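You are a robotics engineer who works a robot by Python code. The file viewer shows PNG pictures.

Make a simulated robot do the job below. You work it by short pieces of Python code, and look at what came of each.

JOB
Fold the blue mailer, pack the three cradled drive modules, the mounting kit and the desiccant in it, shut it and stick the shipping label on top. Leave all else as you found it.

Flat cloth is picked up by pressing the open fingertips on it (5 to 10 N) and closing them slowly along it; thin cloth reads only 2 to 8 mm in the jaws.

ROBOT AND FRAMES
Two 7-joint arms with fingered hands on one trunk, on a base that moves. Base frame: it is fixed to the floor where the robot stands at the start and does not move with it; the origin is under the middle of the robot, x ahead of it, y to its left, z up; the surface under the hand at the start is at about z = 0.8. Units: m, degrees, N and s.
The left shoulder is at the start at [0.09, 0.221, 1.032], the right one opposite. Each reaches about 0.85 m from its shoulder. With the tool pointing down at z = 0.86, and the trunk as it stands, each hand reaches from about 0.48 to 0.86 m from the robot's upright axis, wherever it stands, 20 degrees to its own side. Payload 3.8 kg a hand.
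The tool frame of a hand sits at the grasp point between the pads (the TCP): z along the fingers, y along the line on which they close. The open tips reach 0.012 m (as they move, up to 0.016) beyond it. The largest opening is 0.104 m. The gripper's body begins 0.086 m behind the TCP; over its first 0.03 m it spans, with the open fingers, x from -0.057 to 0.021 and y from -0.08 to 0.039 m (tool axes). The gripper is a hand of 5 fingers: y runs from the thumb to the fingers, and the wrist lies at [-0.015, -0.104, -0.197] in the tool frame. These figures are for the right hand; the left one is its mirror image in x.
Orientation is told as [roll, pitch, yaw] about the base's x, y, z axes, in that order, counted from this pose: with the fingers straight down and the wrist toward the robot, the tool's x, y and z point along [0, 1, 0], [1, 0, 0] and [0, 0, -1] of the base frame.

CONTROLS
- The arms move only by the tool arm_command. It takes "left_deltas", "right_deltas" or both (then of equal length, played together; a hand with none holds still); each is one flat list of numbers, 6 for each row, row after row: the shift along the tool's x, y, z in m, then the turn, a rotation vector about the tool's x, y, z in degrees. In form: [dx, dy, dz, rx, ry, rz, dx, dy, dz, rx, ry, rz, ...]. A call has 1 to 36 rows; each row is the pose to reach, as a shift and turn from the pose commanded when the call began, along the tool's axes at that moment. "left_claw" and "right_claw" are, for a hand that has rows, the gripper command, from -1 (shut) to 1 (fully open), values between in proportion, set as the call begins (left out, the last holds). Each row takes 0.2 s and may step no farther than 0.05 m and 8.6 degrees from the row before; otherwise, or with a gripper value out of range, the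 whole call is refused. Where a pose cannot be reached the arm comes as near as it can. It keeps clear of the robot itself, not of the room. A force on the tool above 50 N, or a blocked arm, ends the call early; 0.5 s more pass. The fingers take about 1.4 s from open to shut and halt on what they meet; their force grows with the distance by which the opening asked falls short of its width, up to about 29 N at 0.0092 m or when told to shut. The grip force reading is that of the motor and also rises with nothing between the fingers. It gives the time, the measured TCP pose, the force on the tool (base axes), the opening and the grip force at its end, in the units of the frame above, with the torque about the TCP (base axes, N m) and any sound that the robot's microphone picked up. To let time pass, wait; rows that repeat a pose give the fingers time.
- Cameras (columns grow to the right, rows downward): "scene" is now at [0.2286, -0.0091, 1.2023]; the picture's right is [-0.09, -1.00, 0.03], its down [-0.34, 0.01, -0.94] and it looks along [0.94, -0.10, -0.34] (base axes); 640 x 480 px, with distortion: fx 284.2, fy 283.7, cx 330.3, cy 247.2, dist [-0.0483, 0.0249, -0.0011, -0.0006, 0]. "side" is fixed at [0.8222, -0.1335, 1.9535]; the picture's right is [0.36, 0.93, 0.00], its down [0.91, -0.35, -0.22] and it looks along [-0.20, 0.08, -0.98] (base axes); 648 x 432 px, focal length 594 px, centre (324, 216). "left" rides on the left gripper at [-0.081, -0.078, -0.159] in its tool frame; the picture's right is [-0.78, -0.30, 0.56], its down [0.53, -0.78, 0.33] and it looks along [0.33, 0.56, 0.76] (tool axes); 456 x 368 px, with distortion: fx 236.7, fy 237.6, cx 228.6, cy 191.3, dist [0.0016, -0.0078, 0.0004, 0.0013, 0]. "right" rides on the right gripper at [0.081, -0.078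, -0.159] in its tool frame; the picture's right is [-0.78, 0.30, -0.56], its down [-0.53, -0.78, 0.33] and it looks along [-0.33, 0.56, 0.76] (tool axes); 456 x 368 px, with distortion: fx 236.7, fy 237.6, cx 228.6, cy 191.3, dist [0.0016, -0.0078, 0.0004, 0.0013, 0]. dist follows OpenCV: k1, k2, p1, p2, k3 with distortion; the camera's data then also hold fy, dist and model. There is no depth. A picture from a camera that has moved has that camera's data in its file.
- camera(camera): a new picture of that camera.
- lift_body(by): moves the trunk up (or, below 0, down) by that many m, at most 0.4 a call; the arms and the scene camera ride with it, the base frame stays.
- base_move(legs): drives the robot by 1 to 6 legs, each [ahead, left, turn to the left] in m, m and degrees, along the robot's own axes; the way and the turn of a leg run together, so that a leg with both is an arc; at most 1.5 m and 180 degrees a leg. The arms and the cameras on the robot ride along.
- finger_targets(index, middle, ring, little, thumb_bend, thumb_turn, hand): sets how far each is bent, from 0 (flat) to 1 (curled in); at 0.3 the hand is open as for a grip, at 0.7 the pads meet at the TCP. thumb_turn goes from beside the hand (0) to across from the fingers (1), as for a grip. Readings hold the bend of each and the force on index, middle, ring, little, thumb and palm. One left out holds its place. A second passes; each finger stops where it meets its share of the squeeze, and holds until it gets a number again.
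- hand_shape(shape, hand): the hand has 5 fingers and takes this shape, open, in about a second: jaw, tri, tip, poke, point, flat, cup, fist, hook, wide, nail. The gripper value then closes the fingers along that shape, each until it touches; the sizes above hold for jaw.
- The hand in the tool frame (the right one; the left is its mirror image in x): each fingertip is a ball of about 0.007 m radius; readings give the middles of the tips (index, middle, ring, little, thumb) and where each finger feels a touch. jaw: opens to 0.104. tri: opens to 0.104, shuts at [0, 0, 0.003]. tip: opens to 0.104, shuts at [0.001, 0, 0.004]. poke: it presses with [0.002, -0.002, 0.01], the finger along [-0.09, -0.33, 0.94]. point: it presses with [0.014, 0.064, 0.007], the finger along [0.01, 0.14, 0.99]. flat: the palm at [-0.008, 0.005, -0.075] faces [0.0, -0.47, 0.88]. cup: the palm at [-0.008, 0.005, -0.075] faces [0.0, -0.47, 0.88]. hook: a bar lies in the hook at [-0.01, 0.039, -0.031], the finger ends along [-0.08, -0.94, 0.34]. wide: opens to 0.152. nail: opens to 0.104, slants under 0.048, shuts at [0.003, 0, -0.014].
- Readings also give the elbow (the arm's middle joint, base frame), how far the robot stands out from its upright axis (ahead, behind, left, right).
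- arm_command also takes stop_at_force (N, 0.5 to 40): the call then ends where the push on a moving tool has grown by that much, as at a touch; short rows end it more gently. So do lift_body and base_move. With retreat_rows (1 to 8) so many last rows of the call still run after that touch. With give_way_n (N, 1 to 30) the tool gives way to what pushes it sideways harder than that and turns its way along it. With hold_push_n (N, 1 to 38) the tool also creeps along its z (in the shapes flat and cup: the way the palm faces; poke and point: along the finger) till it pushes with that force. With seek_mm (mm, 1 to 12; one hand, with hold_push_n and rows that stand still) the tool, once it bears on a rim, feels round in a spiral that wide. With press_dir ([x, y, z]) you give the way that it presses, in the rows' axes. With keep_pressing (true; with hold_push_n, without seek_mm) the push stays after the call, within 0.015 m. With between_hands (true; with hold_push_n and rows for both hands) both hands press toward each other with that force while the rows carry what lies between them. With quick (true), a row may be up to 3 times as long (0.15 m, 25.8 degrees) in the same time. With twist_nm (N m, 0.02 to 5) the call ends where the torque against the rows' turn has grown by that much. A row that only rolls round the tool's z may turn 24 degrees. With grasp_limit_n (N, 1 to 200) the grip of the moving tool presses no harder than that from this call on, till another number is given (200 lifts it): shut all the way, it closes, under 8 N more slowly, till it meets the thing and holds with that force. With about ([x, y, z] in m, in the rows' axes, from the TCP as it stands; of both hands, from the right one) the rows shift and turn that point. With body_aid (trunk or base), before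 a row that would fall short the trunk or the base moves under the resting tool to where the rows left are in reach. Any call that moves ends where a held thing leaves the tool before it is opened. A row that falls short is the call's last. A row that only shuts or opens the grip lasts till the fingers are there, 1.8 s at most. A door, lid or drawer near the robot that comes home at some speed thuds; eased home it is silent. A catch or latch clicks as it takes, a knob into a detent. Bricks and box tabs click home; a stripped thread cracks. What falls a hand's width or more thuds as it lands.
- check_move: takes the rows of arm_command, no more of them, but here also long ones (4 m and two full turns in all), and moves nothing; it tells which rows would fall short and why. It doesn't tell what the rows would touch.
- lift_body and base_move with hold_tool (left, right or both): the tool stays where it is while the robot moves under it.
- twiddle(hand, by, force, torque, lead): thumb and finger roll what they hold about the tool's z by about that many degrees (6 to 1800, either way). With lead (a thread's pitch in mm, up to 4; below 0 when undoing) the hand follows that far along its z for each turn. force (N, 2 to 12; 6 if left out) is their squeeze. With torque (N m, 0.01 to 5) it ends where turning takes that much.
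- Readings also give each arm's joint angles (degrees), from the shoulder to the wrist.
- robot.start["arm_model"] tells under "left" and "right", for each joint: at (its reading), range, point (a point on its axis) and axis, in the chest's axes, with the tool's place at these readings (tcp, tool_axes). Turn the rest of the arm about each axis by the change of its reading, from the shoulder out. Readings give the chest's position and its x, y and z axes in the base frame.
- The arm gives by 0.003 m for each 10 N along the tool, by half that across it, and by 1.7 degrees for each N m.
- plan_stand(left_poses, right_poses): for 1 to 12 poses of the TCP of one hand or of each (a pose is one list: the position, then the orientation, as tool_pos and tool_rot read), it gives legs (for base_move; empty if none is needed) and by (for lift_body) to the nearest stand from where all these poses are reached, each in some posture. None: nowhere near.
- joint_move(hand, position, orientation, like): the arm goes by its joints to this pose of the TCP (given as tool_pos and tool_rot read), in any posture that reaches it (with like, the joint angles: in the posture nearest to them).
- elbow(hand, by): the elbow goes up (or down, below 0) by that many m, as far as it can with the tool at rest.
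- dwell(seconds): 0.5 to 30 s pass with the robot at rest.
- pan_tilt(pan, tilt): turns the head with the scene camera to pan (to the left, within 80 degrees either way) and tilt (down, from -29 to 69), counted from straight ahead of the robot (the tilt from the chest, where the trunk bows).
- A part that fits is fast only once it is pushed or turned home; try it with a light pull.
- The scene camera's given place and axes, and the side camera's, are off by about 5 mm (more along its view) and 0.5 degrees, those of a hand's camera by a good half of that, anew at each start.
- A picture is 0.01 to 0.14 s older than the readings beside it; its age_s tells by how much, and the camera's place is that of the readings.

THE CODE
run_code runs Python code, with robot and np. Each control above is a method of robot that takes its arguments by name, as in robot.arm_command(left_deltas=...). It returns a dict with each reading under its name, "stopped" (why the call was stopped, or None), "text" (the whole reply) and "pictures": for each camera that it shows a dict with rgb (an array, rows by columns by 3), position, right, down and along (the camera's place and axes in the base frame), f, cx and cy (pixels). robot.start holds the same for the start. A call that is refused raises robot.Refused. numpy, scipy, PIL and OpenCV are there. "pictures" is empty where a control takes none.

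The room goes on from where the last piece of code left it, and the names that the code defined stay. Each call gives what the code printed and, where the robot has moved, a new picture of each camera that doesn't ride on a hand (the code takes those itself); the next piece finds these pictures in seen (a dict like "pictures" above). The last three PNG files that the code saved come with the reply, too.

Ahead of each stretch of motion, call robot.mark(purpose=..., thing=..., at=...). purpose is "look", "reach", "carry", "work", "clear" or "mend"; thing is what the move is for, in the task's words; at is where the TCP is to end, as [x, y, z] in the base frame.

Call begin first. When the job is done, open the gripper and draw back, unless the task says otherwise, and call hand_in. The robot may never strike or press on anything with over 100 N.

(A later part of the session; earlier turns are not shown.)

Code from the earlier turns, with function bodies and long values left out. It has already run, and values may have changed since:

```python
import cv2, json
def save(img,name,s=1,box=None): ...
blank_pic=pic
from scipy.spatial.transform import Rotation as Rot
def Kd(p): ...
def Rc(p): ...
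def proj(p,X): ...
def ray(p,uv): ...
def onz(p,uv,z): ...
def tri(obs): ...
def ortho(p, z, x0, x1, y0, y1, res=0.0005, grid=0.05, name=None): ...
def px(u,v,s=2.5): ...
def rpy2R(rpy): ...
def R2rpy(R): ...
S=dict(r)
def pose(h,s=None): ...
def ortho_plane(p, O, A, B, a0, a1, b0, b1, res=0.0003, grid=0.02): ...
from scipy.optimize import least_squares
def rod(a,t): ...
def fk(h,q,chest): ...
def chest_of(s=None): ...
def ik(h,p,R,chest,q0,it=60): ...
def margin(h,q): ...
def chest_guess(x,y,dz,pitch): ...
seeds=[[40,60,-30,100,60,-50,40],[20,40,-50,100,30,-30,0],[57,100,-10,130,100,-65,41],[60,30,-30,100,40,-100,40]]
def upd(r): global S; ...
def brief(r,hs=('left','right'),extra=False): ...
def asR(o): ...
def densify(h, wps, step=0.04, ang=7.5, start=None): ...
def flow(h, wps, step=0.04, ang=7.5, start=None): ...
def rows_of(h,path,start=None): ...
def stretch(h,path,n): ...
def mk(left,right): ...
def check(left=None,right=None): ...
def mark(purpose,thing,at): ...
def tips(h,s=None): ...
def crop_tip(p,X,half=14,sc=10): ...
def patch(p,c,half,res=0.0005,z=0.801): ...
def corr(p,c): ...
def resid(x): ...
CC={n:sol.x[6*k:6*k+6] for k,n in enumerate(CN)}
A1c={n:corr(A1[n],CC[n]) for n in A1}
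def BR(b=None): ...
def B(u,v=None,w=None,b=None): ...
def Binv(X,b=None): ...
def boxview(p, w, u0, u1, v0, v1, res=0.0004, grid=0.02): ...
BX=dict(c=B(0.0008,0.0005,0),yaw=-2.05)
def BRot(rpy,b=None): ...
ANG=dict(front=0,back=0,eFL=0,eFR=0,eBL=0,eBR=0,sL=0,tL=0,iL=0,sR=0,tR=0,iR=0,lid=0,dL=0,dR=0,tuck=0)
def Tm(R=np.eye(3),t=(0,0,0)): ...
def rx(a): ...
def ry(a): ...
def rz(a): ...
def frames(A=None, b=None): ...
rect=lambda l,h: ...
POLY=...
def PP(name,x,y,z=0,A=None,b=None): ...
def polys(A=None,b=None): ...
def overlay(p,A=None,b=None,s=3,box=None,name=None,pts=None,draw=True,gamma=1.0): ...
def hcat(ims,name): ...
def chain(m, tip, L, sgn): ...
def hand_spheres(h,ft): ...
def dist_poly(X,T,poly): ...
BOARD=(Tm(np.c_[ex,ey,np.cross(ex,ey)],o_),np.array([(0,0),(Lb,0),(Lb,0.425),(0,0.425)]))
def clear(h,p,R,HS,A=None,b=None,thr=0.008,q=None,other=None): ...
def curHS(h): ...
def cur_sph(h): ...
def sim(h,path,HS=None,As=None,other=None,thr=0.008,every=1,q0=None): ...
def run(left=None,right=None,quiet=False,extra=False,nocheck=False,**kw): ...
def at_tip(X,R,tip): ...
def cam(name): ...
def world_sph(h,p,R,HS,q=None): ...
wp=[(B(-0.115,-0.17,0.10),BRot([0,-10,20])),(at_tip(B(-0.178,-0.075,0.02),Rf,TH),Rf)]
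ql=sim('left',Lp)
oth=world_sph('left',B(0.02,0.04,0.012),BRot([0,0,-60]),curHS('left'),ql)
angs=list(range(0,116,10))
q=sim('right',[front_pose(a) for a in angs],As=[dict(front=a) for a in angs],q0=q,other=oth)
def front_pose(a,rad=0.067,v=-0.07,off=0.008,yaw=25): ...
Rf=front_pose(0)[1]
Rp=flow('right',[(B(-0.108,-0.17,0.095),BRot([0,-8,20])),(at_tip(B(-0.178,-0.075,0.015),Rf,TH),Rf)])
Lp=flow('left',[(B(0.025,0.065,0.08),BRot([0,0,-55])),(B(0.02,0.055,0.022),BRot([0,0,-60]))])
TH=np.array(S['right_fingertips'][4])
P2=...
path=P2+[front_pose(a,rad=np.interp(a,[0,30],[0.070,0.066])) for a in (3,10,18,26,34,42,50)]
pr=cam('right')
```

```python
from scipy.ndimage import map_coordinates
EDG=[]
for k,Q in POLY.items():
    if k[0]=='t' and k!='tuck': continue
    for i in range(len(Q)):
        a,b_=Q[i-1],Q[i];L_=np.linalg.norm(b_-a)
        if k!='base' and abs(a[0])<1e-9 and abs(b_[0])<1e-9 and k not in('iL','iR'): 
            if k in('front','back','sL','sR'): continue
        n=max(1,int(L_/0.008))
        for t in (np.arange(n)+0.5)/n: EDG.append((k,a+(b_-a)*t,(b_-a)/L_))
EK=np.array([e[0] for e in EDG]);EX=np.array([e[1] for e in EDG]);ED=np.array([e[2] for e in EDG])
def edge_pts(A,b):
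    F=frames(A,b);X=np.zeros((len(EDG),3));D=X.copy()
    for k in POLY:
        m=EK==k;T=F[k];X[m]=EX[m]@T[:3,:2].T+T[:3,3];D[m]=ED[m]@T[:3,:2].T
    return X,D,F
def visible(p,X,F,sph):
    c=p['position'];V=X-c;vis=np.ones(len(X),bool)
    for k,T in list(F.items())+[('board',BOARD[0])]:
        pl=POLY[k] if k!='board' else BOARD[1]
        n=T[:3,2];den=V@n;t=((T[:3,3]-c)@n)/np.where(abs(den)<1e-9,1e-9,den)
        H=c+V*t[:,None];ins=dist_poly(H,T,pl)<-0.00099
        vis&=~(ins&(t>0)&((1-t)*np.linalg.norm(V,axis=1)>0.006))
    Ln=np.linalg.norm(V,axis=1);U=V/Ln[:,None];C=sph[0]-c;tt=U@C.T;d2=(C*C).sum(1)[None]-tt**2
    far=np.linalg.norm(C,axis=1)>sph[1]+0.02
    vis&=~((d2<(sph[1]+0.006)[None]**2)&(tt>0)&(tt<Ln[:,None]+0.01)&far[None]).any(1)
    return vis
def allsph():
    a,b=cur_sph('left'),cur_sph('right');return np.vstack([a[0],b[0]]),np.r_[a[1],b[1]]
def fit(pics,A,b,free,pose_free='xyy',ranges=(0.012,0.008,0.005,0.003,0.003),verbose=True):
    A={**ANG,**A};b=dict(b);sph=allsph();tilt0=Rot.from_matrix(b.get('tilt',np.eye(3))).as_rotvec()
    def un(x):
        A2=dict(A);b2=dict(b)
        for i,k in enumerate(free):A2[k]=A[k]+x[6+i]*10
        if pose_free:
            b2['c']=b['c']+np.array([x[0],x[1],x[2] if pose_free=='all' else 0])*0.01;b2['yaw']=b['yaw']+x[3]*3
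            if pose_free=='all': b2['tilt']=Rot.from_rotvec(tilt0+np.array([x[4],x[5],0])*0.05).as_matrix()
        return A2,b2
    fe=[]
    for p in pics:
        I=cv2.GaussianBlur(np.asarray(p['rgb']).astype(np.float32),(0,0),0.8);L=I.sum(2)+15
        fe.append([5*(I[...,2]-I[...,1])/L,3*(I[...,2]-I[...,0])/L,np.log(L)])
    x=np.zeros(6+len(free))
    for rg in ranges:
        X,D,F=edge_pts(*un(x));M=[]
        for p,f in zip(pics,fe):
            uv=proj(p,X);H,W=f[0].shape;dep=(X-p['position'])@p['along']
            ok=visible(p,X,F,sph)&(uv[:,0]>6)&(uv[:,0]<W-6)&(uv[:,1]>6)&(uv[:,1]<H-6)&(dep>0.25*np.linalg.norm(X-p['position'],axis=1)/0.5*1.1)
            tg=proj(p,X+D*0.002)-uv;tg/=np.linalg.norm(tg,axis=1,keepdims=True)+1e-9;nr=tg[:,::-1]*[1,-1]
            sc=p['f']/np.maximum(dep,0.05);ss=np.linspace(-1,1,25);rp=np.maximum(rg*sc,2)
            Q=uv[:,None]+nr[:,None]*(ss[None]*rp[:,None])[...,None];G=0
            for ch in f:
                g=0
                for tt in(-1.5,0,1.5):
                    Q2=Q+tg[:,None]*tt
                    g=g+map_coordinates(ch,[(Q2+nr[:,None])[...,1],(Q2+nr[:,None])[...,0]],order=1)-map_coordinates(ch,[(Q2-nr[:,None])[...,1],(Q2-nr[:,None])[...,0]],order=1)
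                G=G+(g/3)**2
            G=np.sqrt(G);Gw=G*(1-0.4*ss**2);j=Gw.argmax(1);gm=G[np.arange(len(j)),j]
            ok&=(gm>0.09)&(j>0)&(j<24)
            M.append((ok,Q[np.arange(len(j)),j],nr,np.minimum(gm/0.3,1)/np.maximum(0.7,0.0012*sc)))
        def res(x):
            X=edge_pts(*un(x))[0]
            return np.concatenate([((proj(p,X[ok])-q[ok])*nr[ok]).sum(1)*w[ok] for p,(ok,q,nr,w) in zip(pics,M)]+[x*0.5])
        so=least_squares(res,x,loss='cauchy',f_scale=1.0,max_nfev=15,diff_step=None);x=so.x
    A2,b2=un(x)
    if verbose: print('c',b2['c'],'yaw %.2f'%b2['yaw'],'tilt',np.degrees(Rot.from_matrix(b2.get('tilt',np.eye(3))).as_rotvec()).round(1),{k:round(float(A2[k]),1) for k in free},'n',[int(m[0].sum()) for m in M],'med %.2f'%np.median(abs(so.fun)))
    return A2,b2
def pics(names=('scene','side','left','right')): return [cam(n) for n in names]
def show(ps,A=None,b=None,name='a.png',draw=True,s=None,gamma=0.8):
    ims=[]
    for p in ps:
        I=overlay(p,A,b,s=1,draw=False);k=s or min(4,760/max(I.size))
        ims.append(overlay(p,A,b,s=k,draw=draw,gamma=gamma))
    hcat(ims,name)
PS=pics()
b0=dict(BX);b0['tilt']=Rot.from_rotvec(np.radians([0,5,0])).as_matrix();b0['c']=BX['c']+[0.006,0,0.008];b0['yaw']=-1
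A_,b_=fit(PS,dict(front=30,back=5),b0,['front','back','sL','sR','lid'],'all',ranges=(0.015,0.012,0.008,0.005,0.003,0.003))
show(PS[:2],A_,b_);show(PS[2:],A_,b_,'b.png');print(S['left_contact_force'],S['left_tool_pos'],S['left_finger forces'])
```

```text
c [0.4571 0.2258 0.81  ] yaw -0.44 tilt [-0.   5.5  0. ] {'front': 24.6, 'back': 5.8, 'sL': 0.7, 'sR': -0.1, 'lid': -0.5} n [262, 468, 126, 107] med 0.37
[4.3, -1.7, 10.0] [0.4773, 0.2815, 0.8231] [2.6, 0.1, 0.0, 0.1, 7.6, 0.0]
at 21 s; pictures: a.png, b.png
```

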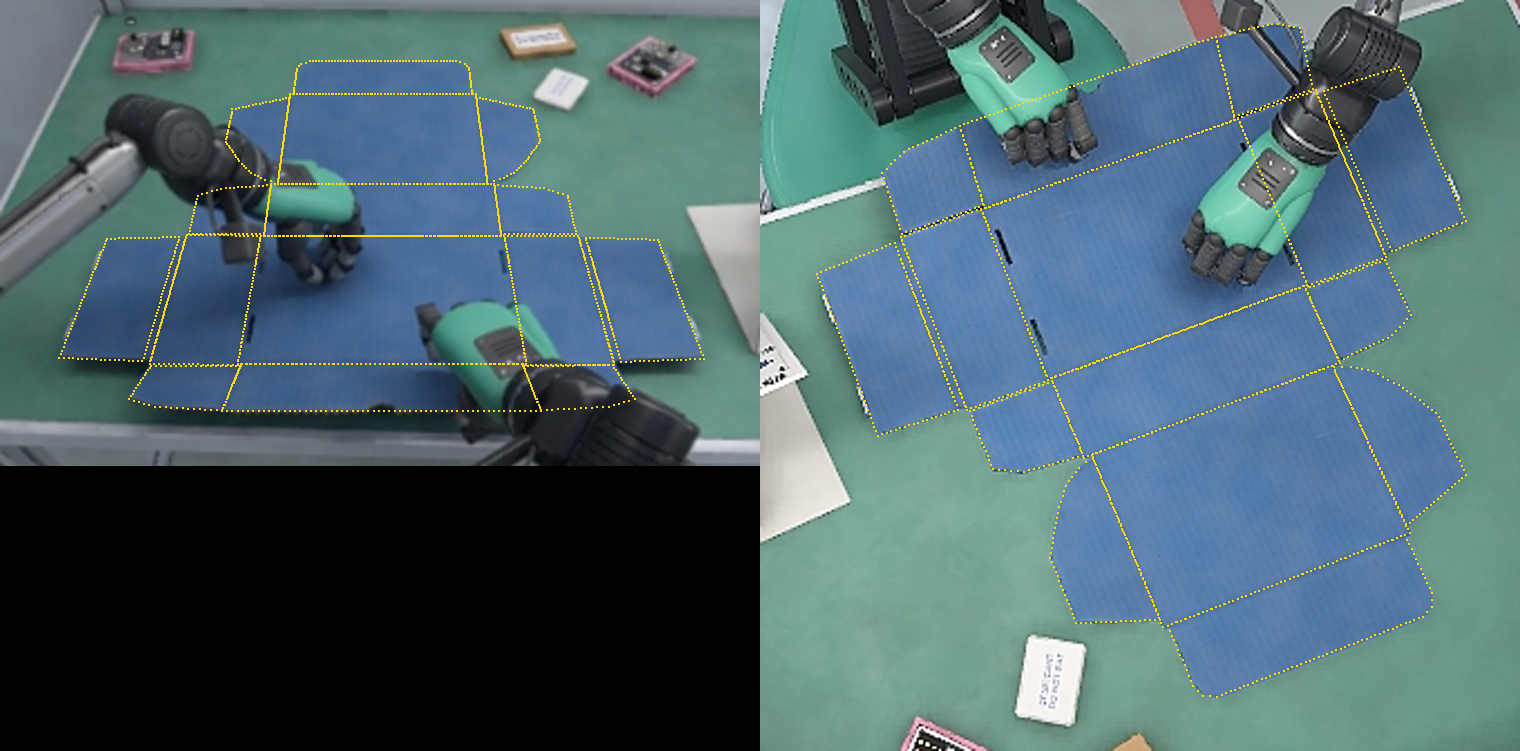

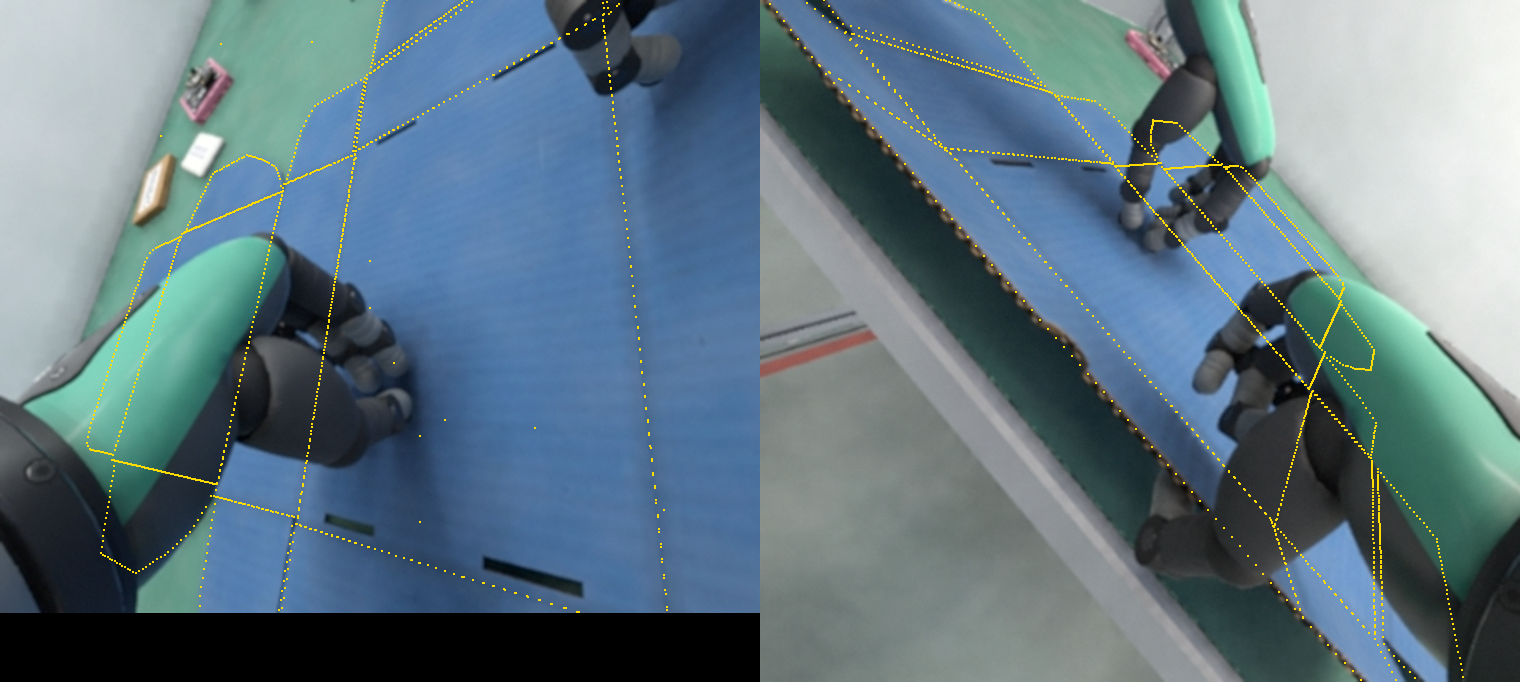

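```python
mark('work','blue mailer base (hold down)',[0.477,0.2815,0.815])
r=run(left=[pose('left')]*4,hold_push_n=20,keep_pressing=True,extra=True)
PS=pics();b0=dict(b_);b0['tilt']=np.eye(3);b0['c']=np.array([0.457,0.226,0.802])
A_,b_=fit(PS,dict(front=42,back=0),b0,['front','back'],'all')
print(Binv(tips('right')[4],b_),S['right_contact_force'])
show([PS[0],PS[3]],A_,b_)
```

```text
t 22.2 stopped: None
  > left joints allow a turn about the tool's z of: [70.0, -170.0]
  left [0.4774, 0.2823, 0.8187] [0.4, -0.1, -62.0] F [3.2, -1.7, 16.0] T [0.17, 0.1, -0.04] op 0.0098 g 0.1 ff [0.1, 0.0, 0.0, 0.0, 16.0, 0.0] q [46.5, 28.9, -50.3, 83.1, 64.1, -60.1, -28.1]
    bend [0.68, 0.67, 0.67, 0.67, 0.66, 1.0] tips [[-0.0059, 0.0102, 0.0032], [0.0118, 0.0108, 0.0037], [0.0268, 0.0114, 0.0009], [0.0436, 0.0139, -0.0122], [0.0002, -0.0121, 0.0034]]
c [0.4551 0.2267 0.8028] yaw -0.91 tilt [ 0.1 -0.3  0. ] {'front': 42.8, 'back': -0.4} n [250, 462, 127, 151] med 0.44
[-0.1379 -0.0639  0.04  ] [-4.0, -0.4, -5.7]
at 22 s; pictures: scene, side, a.png
```

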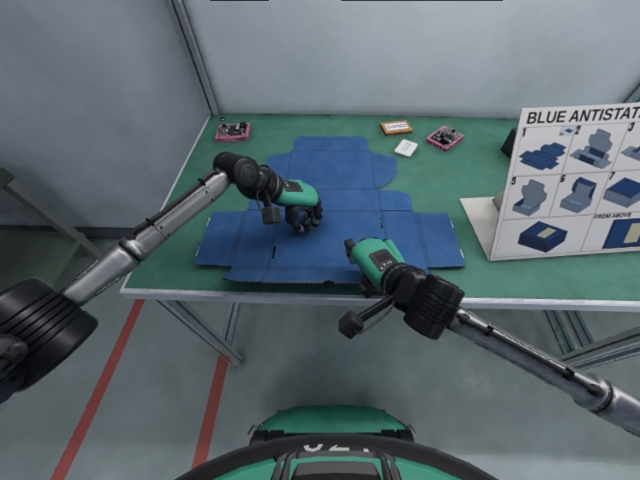

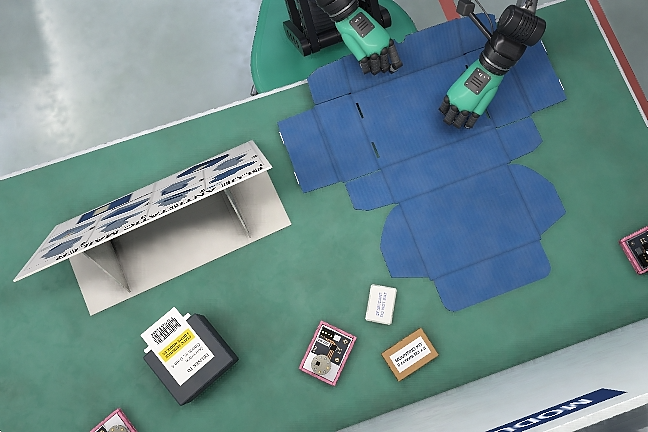

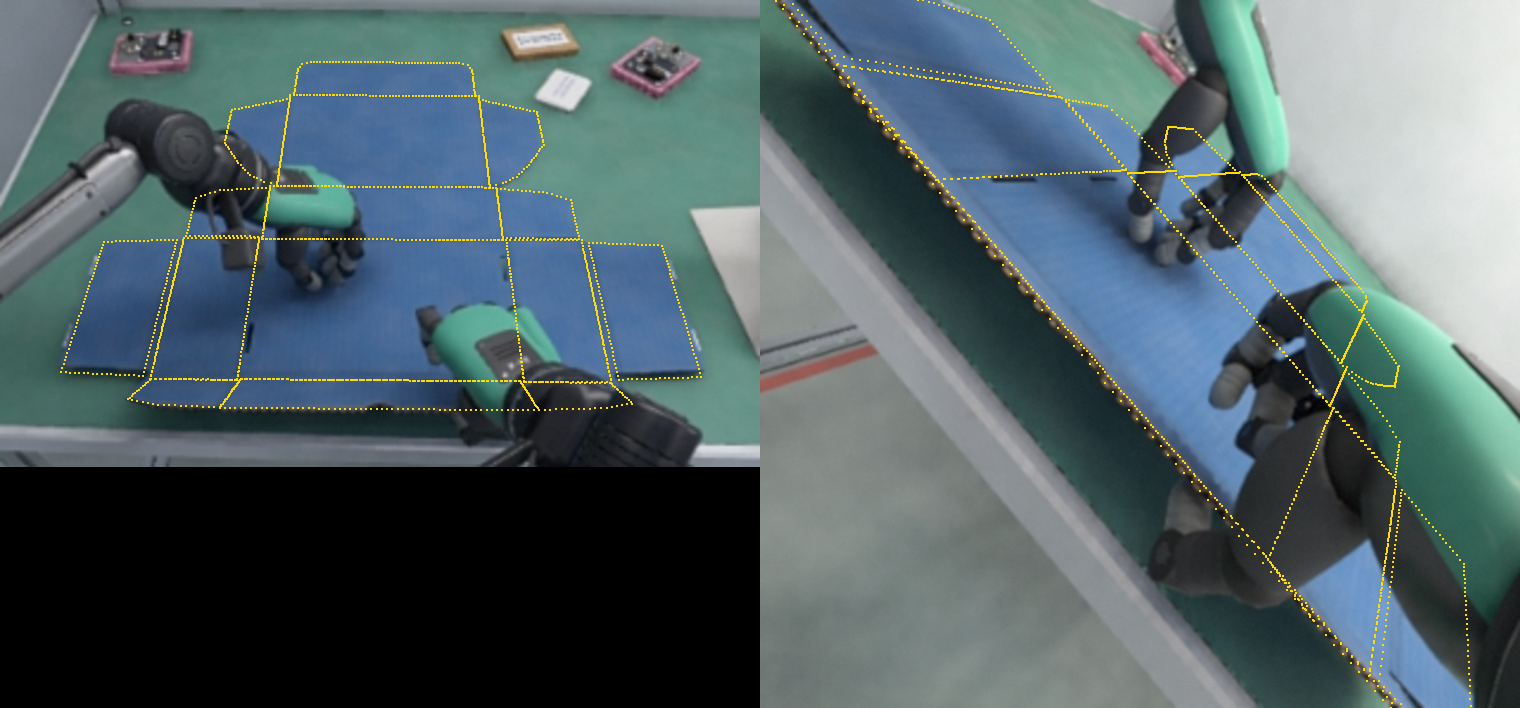

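```python
BX=dict(c=np.array([0.4555,0.2265,0.8005]),yaw=-0.9)
def front_pose(a,rad=0.066,v=-0.062,off=0.0085,yaw=24):
    X=PP('front',rad,-v,-off,dict(front=a))
    R=BRot([0,np.interp(a,[45,110],[-16.5,0]),yaw]);return at_tip(X,R,TH),R
mark('work','blue mailer front wall',front_pose(110)[0])
r=run(right=[front_pose(a) for a in np.linspace(50,110,11)],extra=True)
brief(r,['left'])
PS=pics()
A_,b_=fit(PS,dict(front=105,back=0),BX,['front','back'],'all')
print(Binv(tips('right')[4],b_),S['right_contact_force'])
show([PS[0],PS[1]],A_,b_);show(PS[2:],A_,b_,'b.png')
```

```text
t 25.1 stopped: None
  > right joints allow a turn about the tool's z of: [70.0, -200.0]
  right [0.4066, 0.1746, 0.8546] [-0.3, 0.0, 23.3] F [-4.8, -0.7, -0.6] T [0.02, -0.02, -0.05] op 0.0337 g 0.0 ff [0.1, 0.0, 0.0, 0.0, 3.7, 0.0] q [34.0, 31.6, -48.5, 113.1, 24.4, -74.3, 32.0]
    bend [0.68, 0.93, 0.95, 0.96, 0.5, 1.0] tips [[0.0019, 0.0237, -0.0124], [-0.0099, -0.0042, -0.0467], [-0.0252, -0.0071, -0.0553], [-0.0367, -0.0084, -0.0621], [0.0011, -0.0246, -0.0157]]
t 25.1 stopped: None
  > right joints allow a turn about the tool's z of: [70.0, -200.0]
  left [0.4761, 0.2811, 0.8128] [0.4, -0.9, -61.9] F [3.0, 1.1, 21.0] T [-0.08, 0.05, 0.03] op 0.0079 g 0.1 ff [11.2, 2.2, 0.1, 0.0, 8.0, 0.0] q [45.9, 28.7, -50.1, 82.6, 64.4, -58.9, -28.9]
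c [0.4574 0.2254 0.8023] yaw 0.05 tilt [ 0.  -0.9  0. ] {'front': 108.7, 'back': -1.1} n [228, 470, 145, 154] med 0.47
[-0.0739 -0.0594  0.068 ] [-4.8, -0.7, -0.6]
at 25 s; pictures: scene, side, a.png, b.png
```

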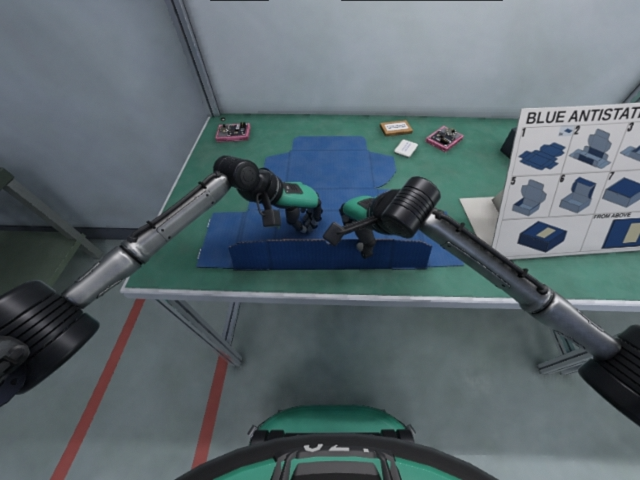

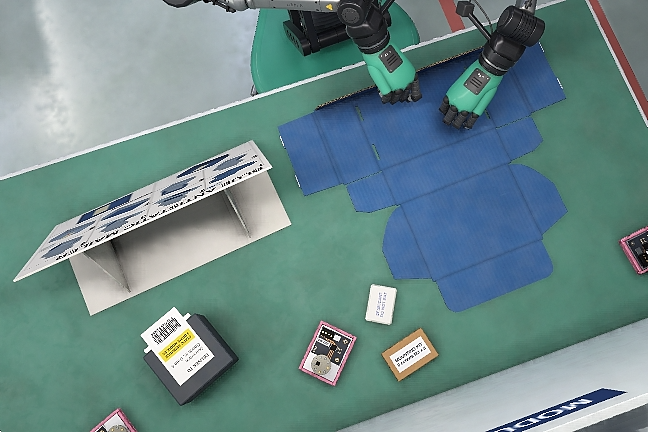

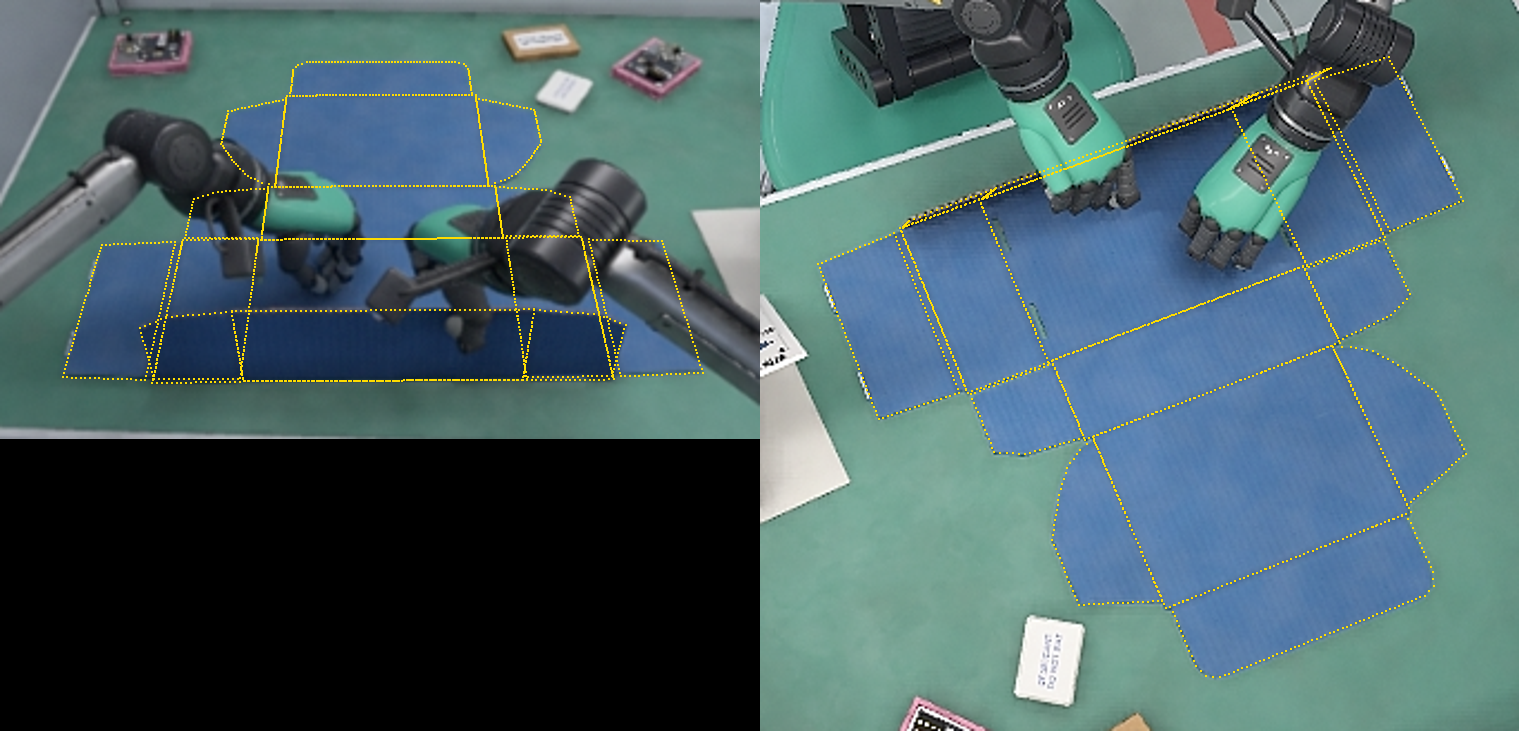

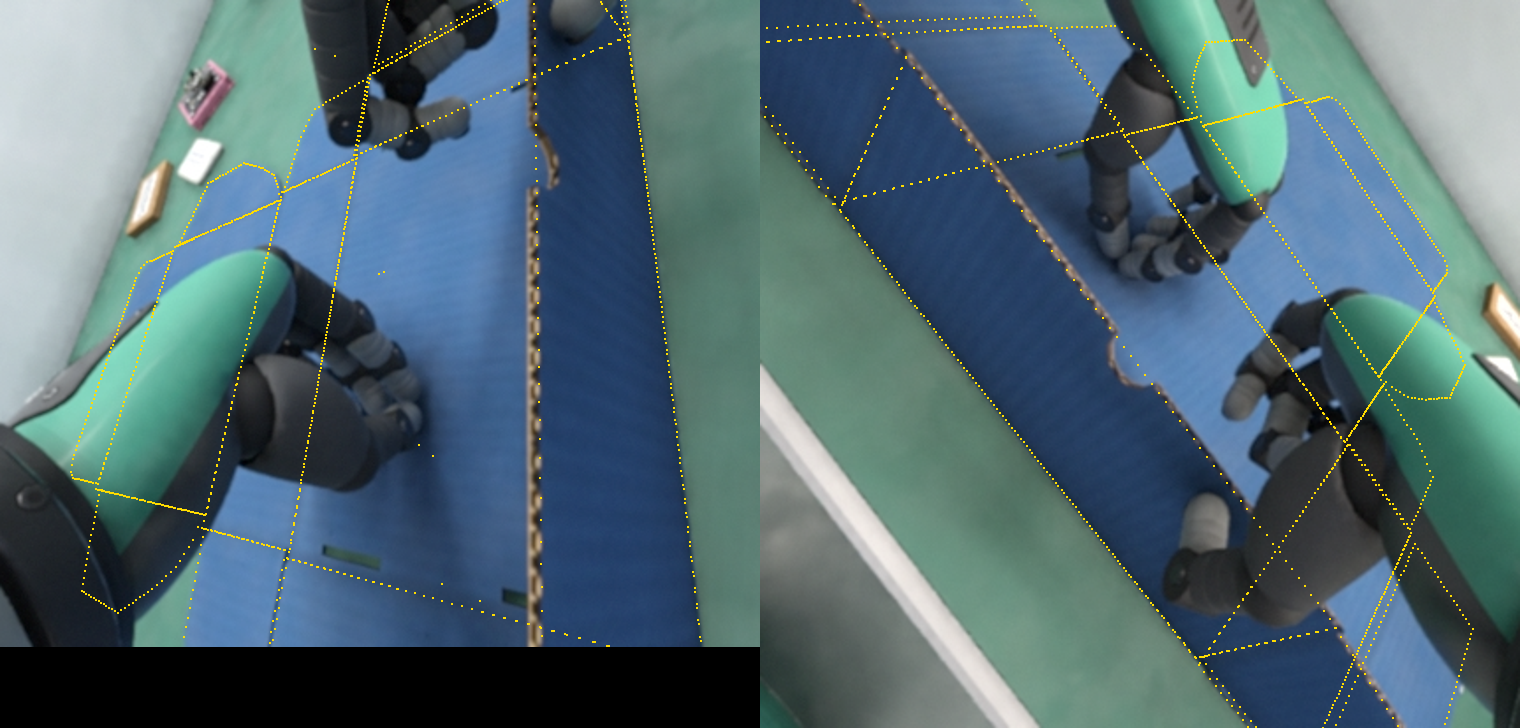

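```python
BX=dict(c=np.array([0.4574,0.2254,0.801]),yaw=0.05)
def fp(a,rad=0.066,v=-0.062,off=0.0085):
    X=PP('front',rad,-v,-off,dict(front=a));R=pose('right')[1];return at_tip(X,R,TH),R
mark('clear','blue mailer front wall',fp(70)[0])
r=run(right=[fp(a) for a in (98,86,76,70)])
PS=pics()
A_,b_=fit(PS,dict(front=85,back=0),BX,['front'],'xy',ranges=(0.02,0.015,0.01,0.006,0.004,0.003))
print(Binv(tips('right')[4],b_),S['right_contact_force'])
show(PS[2:],A_,b_,'b.png')
```

```text
t 27.1 stopped: None
  > right joints allow a turn about the tool's z of: [80.0, -210.0]
  right [0.3669, 0.1739, 0.8437] [-0.2, 0.2, 23.0] F [-1.0, 0.2, -0.1] T [-0.01, -0.02, 0.01] op 0.0337 g 0.0 ff [0.1, 0.1, 0.0, 0.0, 0.5, 0.0] q [29.4, 35.4, -50.2, 120.2, 21.1, -74.7, 36.1]
c [0.4576 0.2257 0.801 ] yaw 0.07 tilt [0. 0. 0.] {'front': 68.3} n [224, 477, 163, 165] med 0.47
[-0.1142 -0.0603  0.058 ] [-1.0, 0.2, -0.1]
at 27 s; pictures: scene, side, b.png
```

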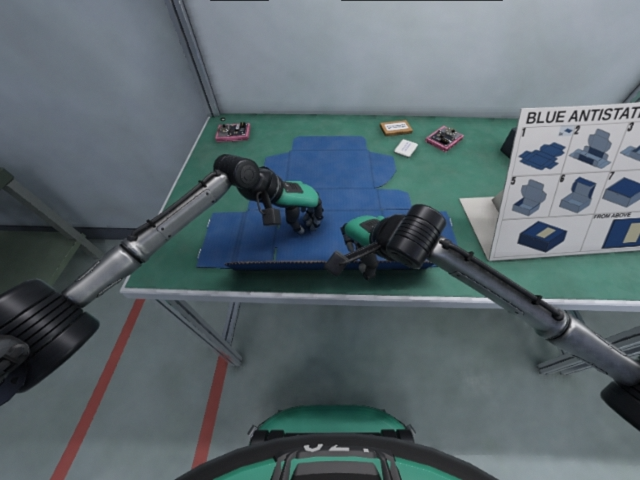

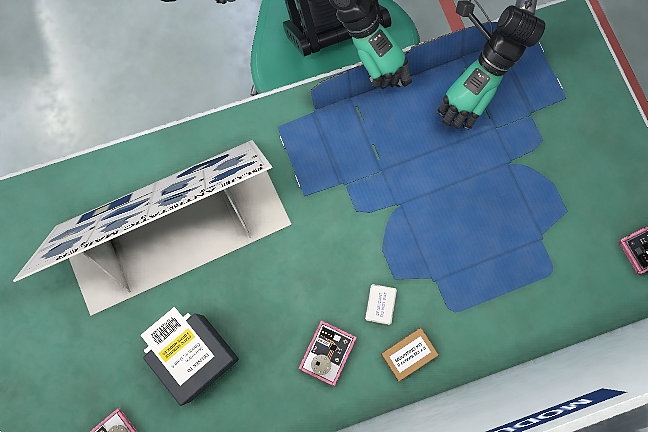

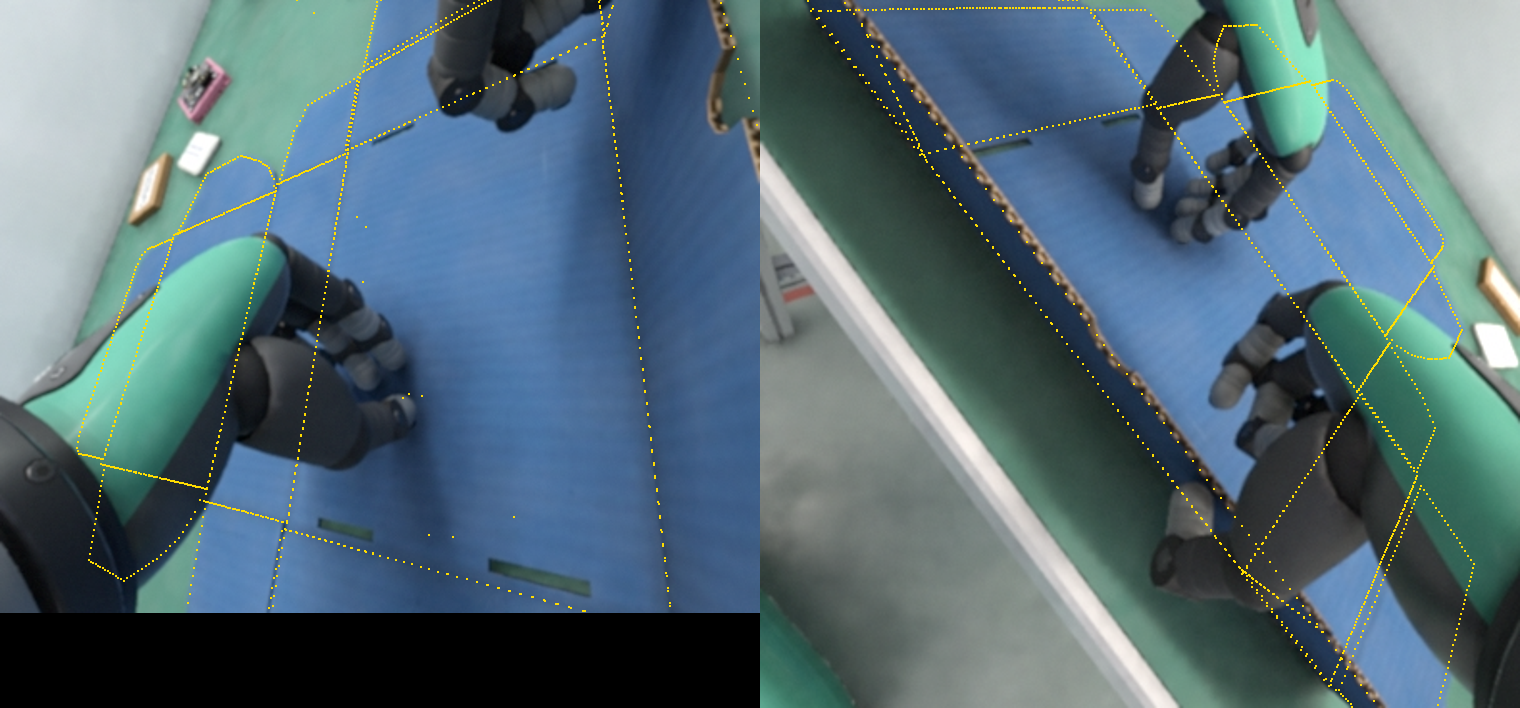

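```python
def fp(a,rad=0.066,v=-0.062,off=0.0085):
    X=PP('front',rad,-v,-off,dict(front=a));R=BRot([0,np.interp(a,[90,135],[0,6]),23]);return at_tip(X,R,TH),R
angs=list(np.linspace(80,134,7))
sim('right',[fp(a) for a in angs],As=[dict(front=a) for a in angs],other=cur_sph('left'),thr=0.004)
print(clear('left',*pose('left'),curHS('left'),dict(front=138),thr=0.015))
mark('work','blue mailer front wall',fp(134)[0])
r=run(right=[fp(a) for a in angs]+[fp(134)]*2)
PS=pics();A_,b_=fit(PS,dict(front=133,back=0),BX,['front'],'xy')
r=run(right=[fp(a) for a in (122,108,94,82,76)])
PS=pics()
A_,b_=fit(PS,dict(front=85,back=0),b_,['front'],'xy',ranges=(0.015,0.01,0.006,0.004,0.003))
print(Binv(tips('right')[4],b_),S['right_contact_force'])
show(PS[2:],A_,b_,'b.png')
```

```text
0 [-0.081 -0.053  0.049] e0 j4:25 thumb3-front:1
1 [-0.071 -0.053  0.052] e0 j4:27 thumb3-front:1
2 [-0.061 -0.053  0.052] e0 j4:29 thumb3-front:1
3 [-0.051 -0.053  0.051] e0 j4:32 thumb3-front:1 OTHER index1-palm:38
4 [-0.041 -0.054  0.047] e0 j4:35 thumb3-front:1 OTHER index1-index1:34
5 [-0.032 -0.054  0.043] e0 j4:39 thumb3-front:1 OTHER index1-index1:31
6 [-0.023 -0.054  0.037] e0 j6:39 thumb3-front:1 OTHER index1-index1:30
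index2-base:11 index3-base:0 middle2-base:12 middle3-base:-0 ring3-base:4 thumb3-base:2 thumb1-front:15 index2-table:14 index3-table:3 middle3-table:3 ring3-table:7 thumb3-table:5
t 29.3 stopped: None
  > right joints allow a turn about the tool's z of: [90.0, -130.0]
  right [0.4335, 0.1718, 0.8405] [-0.1, 5.7, 23.1] F [-4.8, -1.2, 2.5] T [-0.02, 0.05, -0.04] op 0.0343 g 0.1 ff [0.0, 0.1, 0.0, 0.1, 4.8, 0.0] q [39.4, 27.4, -49.0, 102.2, 29.7, -75.9, 27.6]
c [0.4573 0.2261 0.801 ] yaw -0.01 tilt [0. 0. 0.] {'front': 136.4} n [234, 458, 142, 127] med 0.47
t 30.7 stopped: None
  > right joints allow a turn about the tool's z of: [80.0, -210.0]
  right [0.3723, 0.1717, 0.8475] [0.2, 0.1, 23.0] F [0.2, 0.3, -0.5] T [0.0, -0.02, -0.01] op 0.0334 g 0.1 ff [0.0, 0.1, 0.0, 0.0, 0.0, 0.0] q [29.6, 34.8, -49.0, 119.4, 21.9, -74.8, 35.2]
c [0.4582 0.2254 0.801 ] yaw 0.09 tilt [0. 0. 0.] {'front': 88.3} n [211, 480, 180, 146] med 0.48
[-0.109  -0.0615  0.0613] [0.2, 0.3, -0.5]
at 31 s; pictures: scene, side, b.png
```

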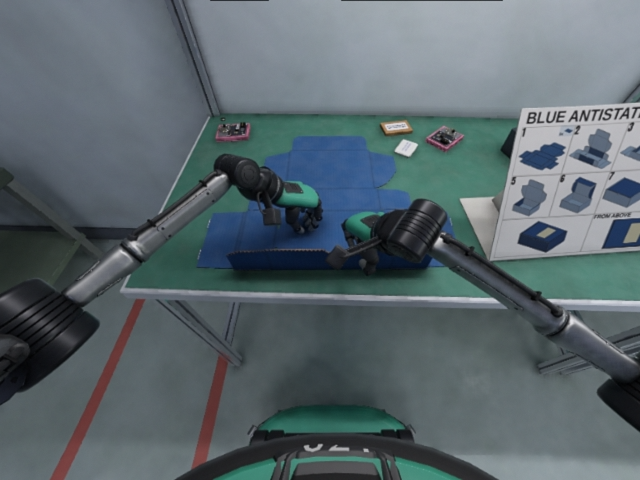

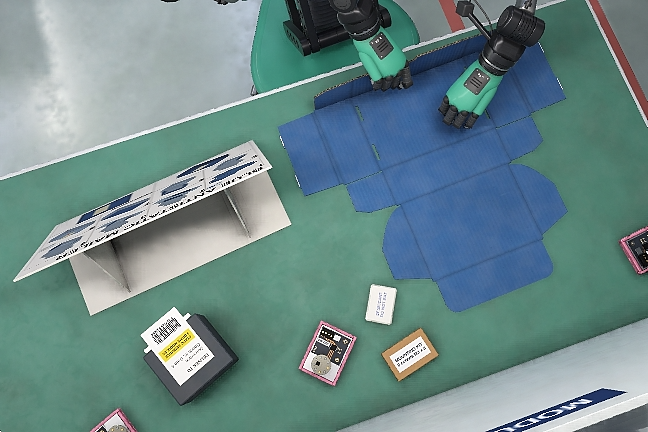

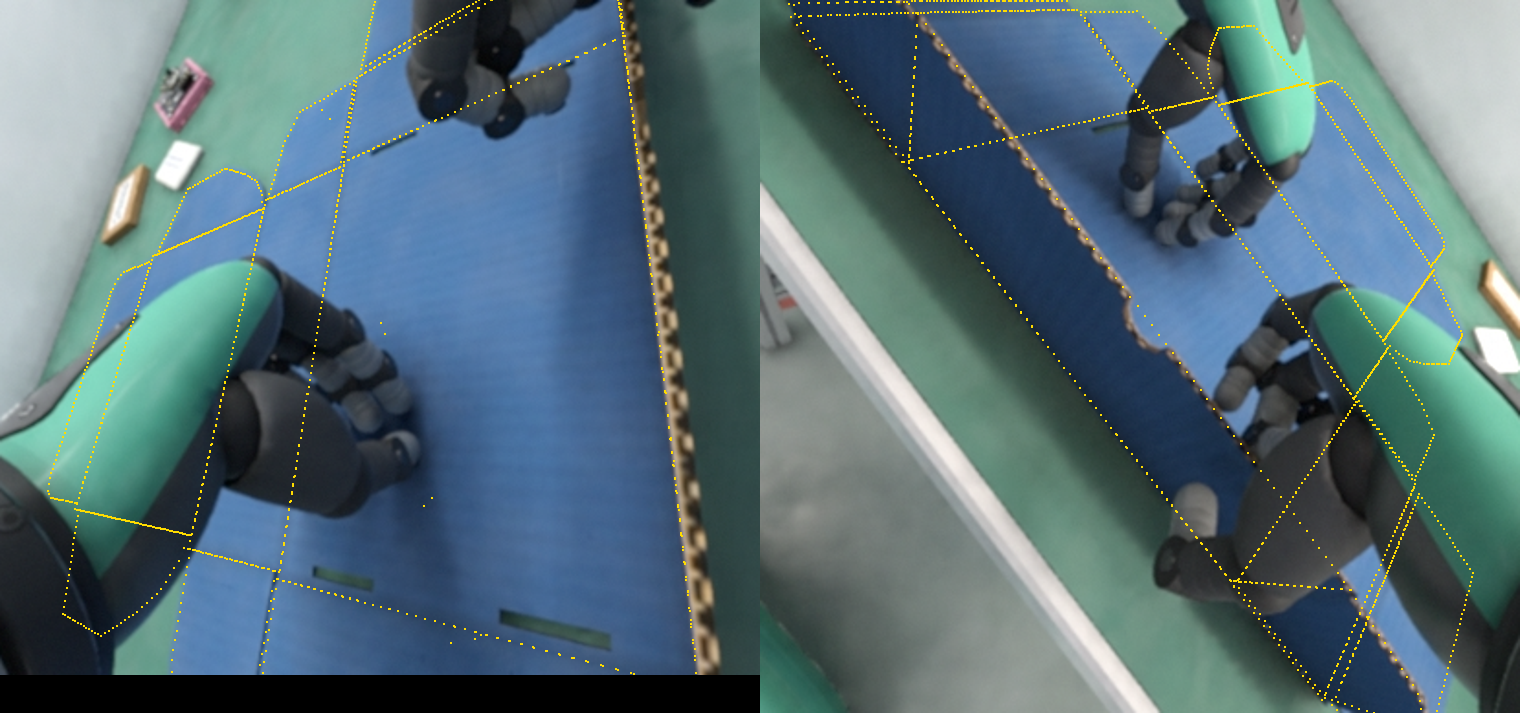

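```python
BX=dict(b_);ANG['front']=88
ps=PS[0]
print('leg foot',onz(ps,[[238,363],[542,370]],0))
print('base front',onz(ps,[[328,405],[262,422],[395,420]],0.2))
print('table corners',onz(ps,[[120,291],[211,116]],0.8))
bp=corr(blank_pic,CC['scene'])
print('shelf corner', tri([(bp,px(428,345)),(A1c['scene'],[18,178])]))
print('leg foot tri', tri([(bp,px(668,900)),(A1c['scene'],[238,363])]))
print('knee', tri([(A1c['scene'],[410,430]),(A1c['side'],[303,55])]), tri([(A1c['scene'],[252,430]),(A1c['side'],[390,22])]))
save(ps['rgb'],'a.png',2.2)
def chest_at(x,y,hd,dz=0):
    return np.array([x,y,1.2027+dz]),rz(hd)@ry(5.1)
def best_ik(h,p,R,ch):
    best=None
    for s0 in [S[h+'_joint angles']]+seeds:
        q,e=ik(h,np.array(p),R,ch,s0)
        sc=(e<1e-3,margin(h,q).min() if e<1e-3 else -e)
        if best is None or sc>best[0]:best=(sc,q)
    return best
FT=np.array([-0.018,0.105,-0.032])
tests=[('left',at_tip(B(0.2,0.12,0.012),BRot([0,-13,-75]),FT),BRot([0,-13,-75])),('left',at_tip(B(0.1,0.12,0.115),BRot([0,-13,-90]),FT),BRot([0,-13,-90])),('left',at_tip(B(0.0,0.12,0.085),BRot([0,-13,-90]),FT),BRot([0,-13,-90])),
('right',B(-0.084,0.02,0.055),BRot([0,0,0])),('right',B(-0.084,0.02,0.145),BRot([0,10,0])),('right',B(0.01,0.03,0.013),BRot([0,0,45])),('right',B(-0.105,0.09,0.016),BRot([0,-30,35]))]
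for st in [(0,0.3,-22),(0.0,0.27,-30),(0.03,0.25,-22),(-0.02,0.33,-30),(0.03,0.3,-30)]:
    print(st)
    for h,p,R in tests:
        b=best_ik(h,p,R,chest_at(*st));print('   ',h,p.round(3),b[0][0],round(b[0][1],3),b[1].round())
```

```text
leg foot [[ 0.3638  0.639   0.    ]
 [ 0.3186 -0.7132  0.    ]]
base front [[0.1754 0.2355 0.2   ]
 [0.1241 0.4609 0.2   ]
 [0.1269 0.0062 0.2   ]]
table corners [[0.3233 0.6605 0.8   ]
 [0.9825 0.6283 0.8   ]]
shelf corner (array([0.9388, 1.4628, 0.5763]), [0.006729421291289608, 0.0067294212912894615])
leg foot tri (array([ 0.364 ,  0.6423, -0.0154]), [0.0012954372922528096, 0.0012954372922527654])
knee (array([0.1021, 0.0622, 0.5401]), [0.02593476495561178, 0.02593476495561179]) (array([0.0849, 0.3868, 0.4794]), [0.037940582684086774, 0.03794058268408652])
(0, 0.3, -22)
    left [0.651 0.442 0.758] True 49.653 [ 33.  42. -19.  52.  97. -64. -84.]
    left [0.576 0.441 0.861] True 48.298 [ 26.  64. -26.  81. 115. -67. -78.]
    left [0.476 0.441 0.831] True 40.773 [-12.  58.   6. 103. 105. -64. -74.]
    right [0.374 0.245 0.856] True 27.806 [ 52.  19. -81. 116.  17. -86.  65.]
    right [0.374 0.245 0.946] True 12.027 [  57.   11.  -67.  115.   34. -103.   58.]
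    right [0.468 0.255 0.814] True 35.436 [ 54.  12. -72.  85.  51. -56.  -2.]
    right [0.353 0.315 0.817] True 28.735 [ 22.  28. -72. 115.  -6. -31.  34.]
(0.0, 0.27, -30)
    left [0.651 0.442 0.758] True 51.294 [ 16.  51.  -6.  57. 106. -64. -86.]
    left [0.576 0.441 0.861] True 38.598 [ -6.  58.  16.  85. 107. -76. -79.]
    left [0.476 0.441 0.831] True 33.86 [-32.  48.  32. 105. 104. -71. -78.]
    right [0.374 0.245 0.856] True 29.843 [ 57.   7. -87. 108.  19. -84.  66.]
    right [0.374 0.245 0.946] True 13.866 [  59.   -1.  -72.  106.   33. -101.   56.]
    right [0.468 0.255 0.814] True 22.121 [ 58.  -1. -79.  75.  54. -53.  -4.]
    right [0.353 0.315 0.817] True 35.236 [ 23.  17. -75. 109.  -0. -31.  24.]
(0.03, 0.25, -22)
    left [0.651 0.442 0.758] True 51.239 [ 26.  53. -25.  59. 113. -60. -87.]
    left [0.576 0.441 0.861] True 39.914 [  9.  72. -15.  86. 124. -65. -85.]
    left [0.476 0.441 0.831] True 38.036 [-27.  53.  22. 106. 105. -70. -79.]
    right [0.374 0.245 0.856] True 23.808 [ 55.  12. -88. 116.  15. -91.  74.]
    right [0.374 0.245 0.946] True 7.266 [  56.    4.  -71.  116.   30. -108.   64.]
    right [0.468 0.255 0.814] True 32.659 [ 54.  10. -77.  90.  44. -57.   8.]
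    right [0.353 0.315 0.817] True 28.624 [ 12.  21. -71. 115. -14. -35.  29.]
(-0.02, 0.33, -30)
    left [0.651 0.442 0.758] True 52.846 [ 25.  47. -13.  55. 101. -61. -82.]
    left [0.576 0.441 0.861] True 42.8 [  8.  57.   1.  83. 104. -72. -74.]
    left [0.476 0.441 0.831] True 38.983 [-24.  55.  18. 105. 104. -62. -72.]
    right [0.374 0.245 0.856] True 35.082 [ 54.  14. -80. 109.  21. -80.  57.]
    right [0.374 0.245 0.946] True 17.78 [ 60.   7. -68. 107.  37. -97.  50.]
    right [0.468 0.255 0.814] True 25.963 [ 58.   3. -74.  72.  60. -54. -15.]
    right [0.353 0.315 0.817] True 34.953 [ 26.  24. -71. 109.  14. -27.  15.]
(0.03, 0.3, -30)
    left [0.651 0.442 0.758] True 57.873 [  6.  53.  -5.  71. 106. -57. -80.]
    left [0.576 0.441 0.861] True 43.343 [-13.  57.  18.  95. 106. -72. -74.]
    left [0.476 0.441 0.831] True 28.829 [-37.  47.  31. 113. 102. -66. -74.]
    right [0.374 0.245 0.856] True 27.064 [ 54.  15. -86. 117.  17. -85.  65.]
    right [0.374 0.245 0.946] True 11.722 [  57.    6.  -70.  116.   33. -103.   56.]
    right [0.468 0.255 0.814] True 30.482 [ 55.   7. -77.  86.  52. -56.  -3.]
    right [0.353 0.315 0.817] True 28.178 [ 23.  26. -76. 116.  -2. -30.  27.]
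at 31 s; pictures: a.png
```

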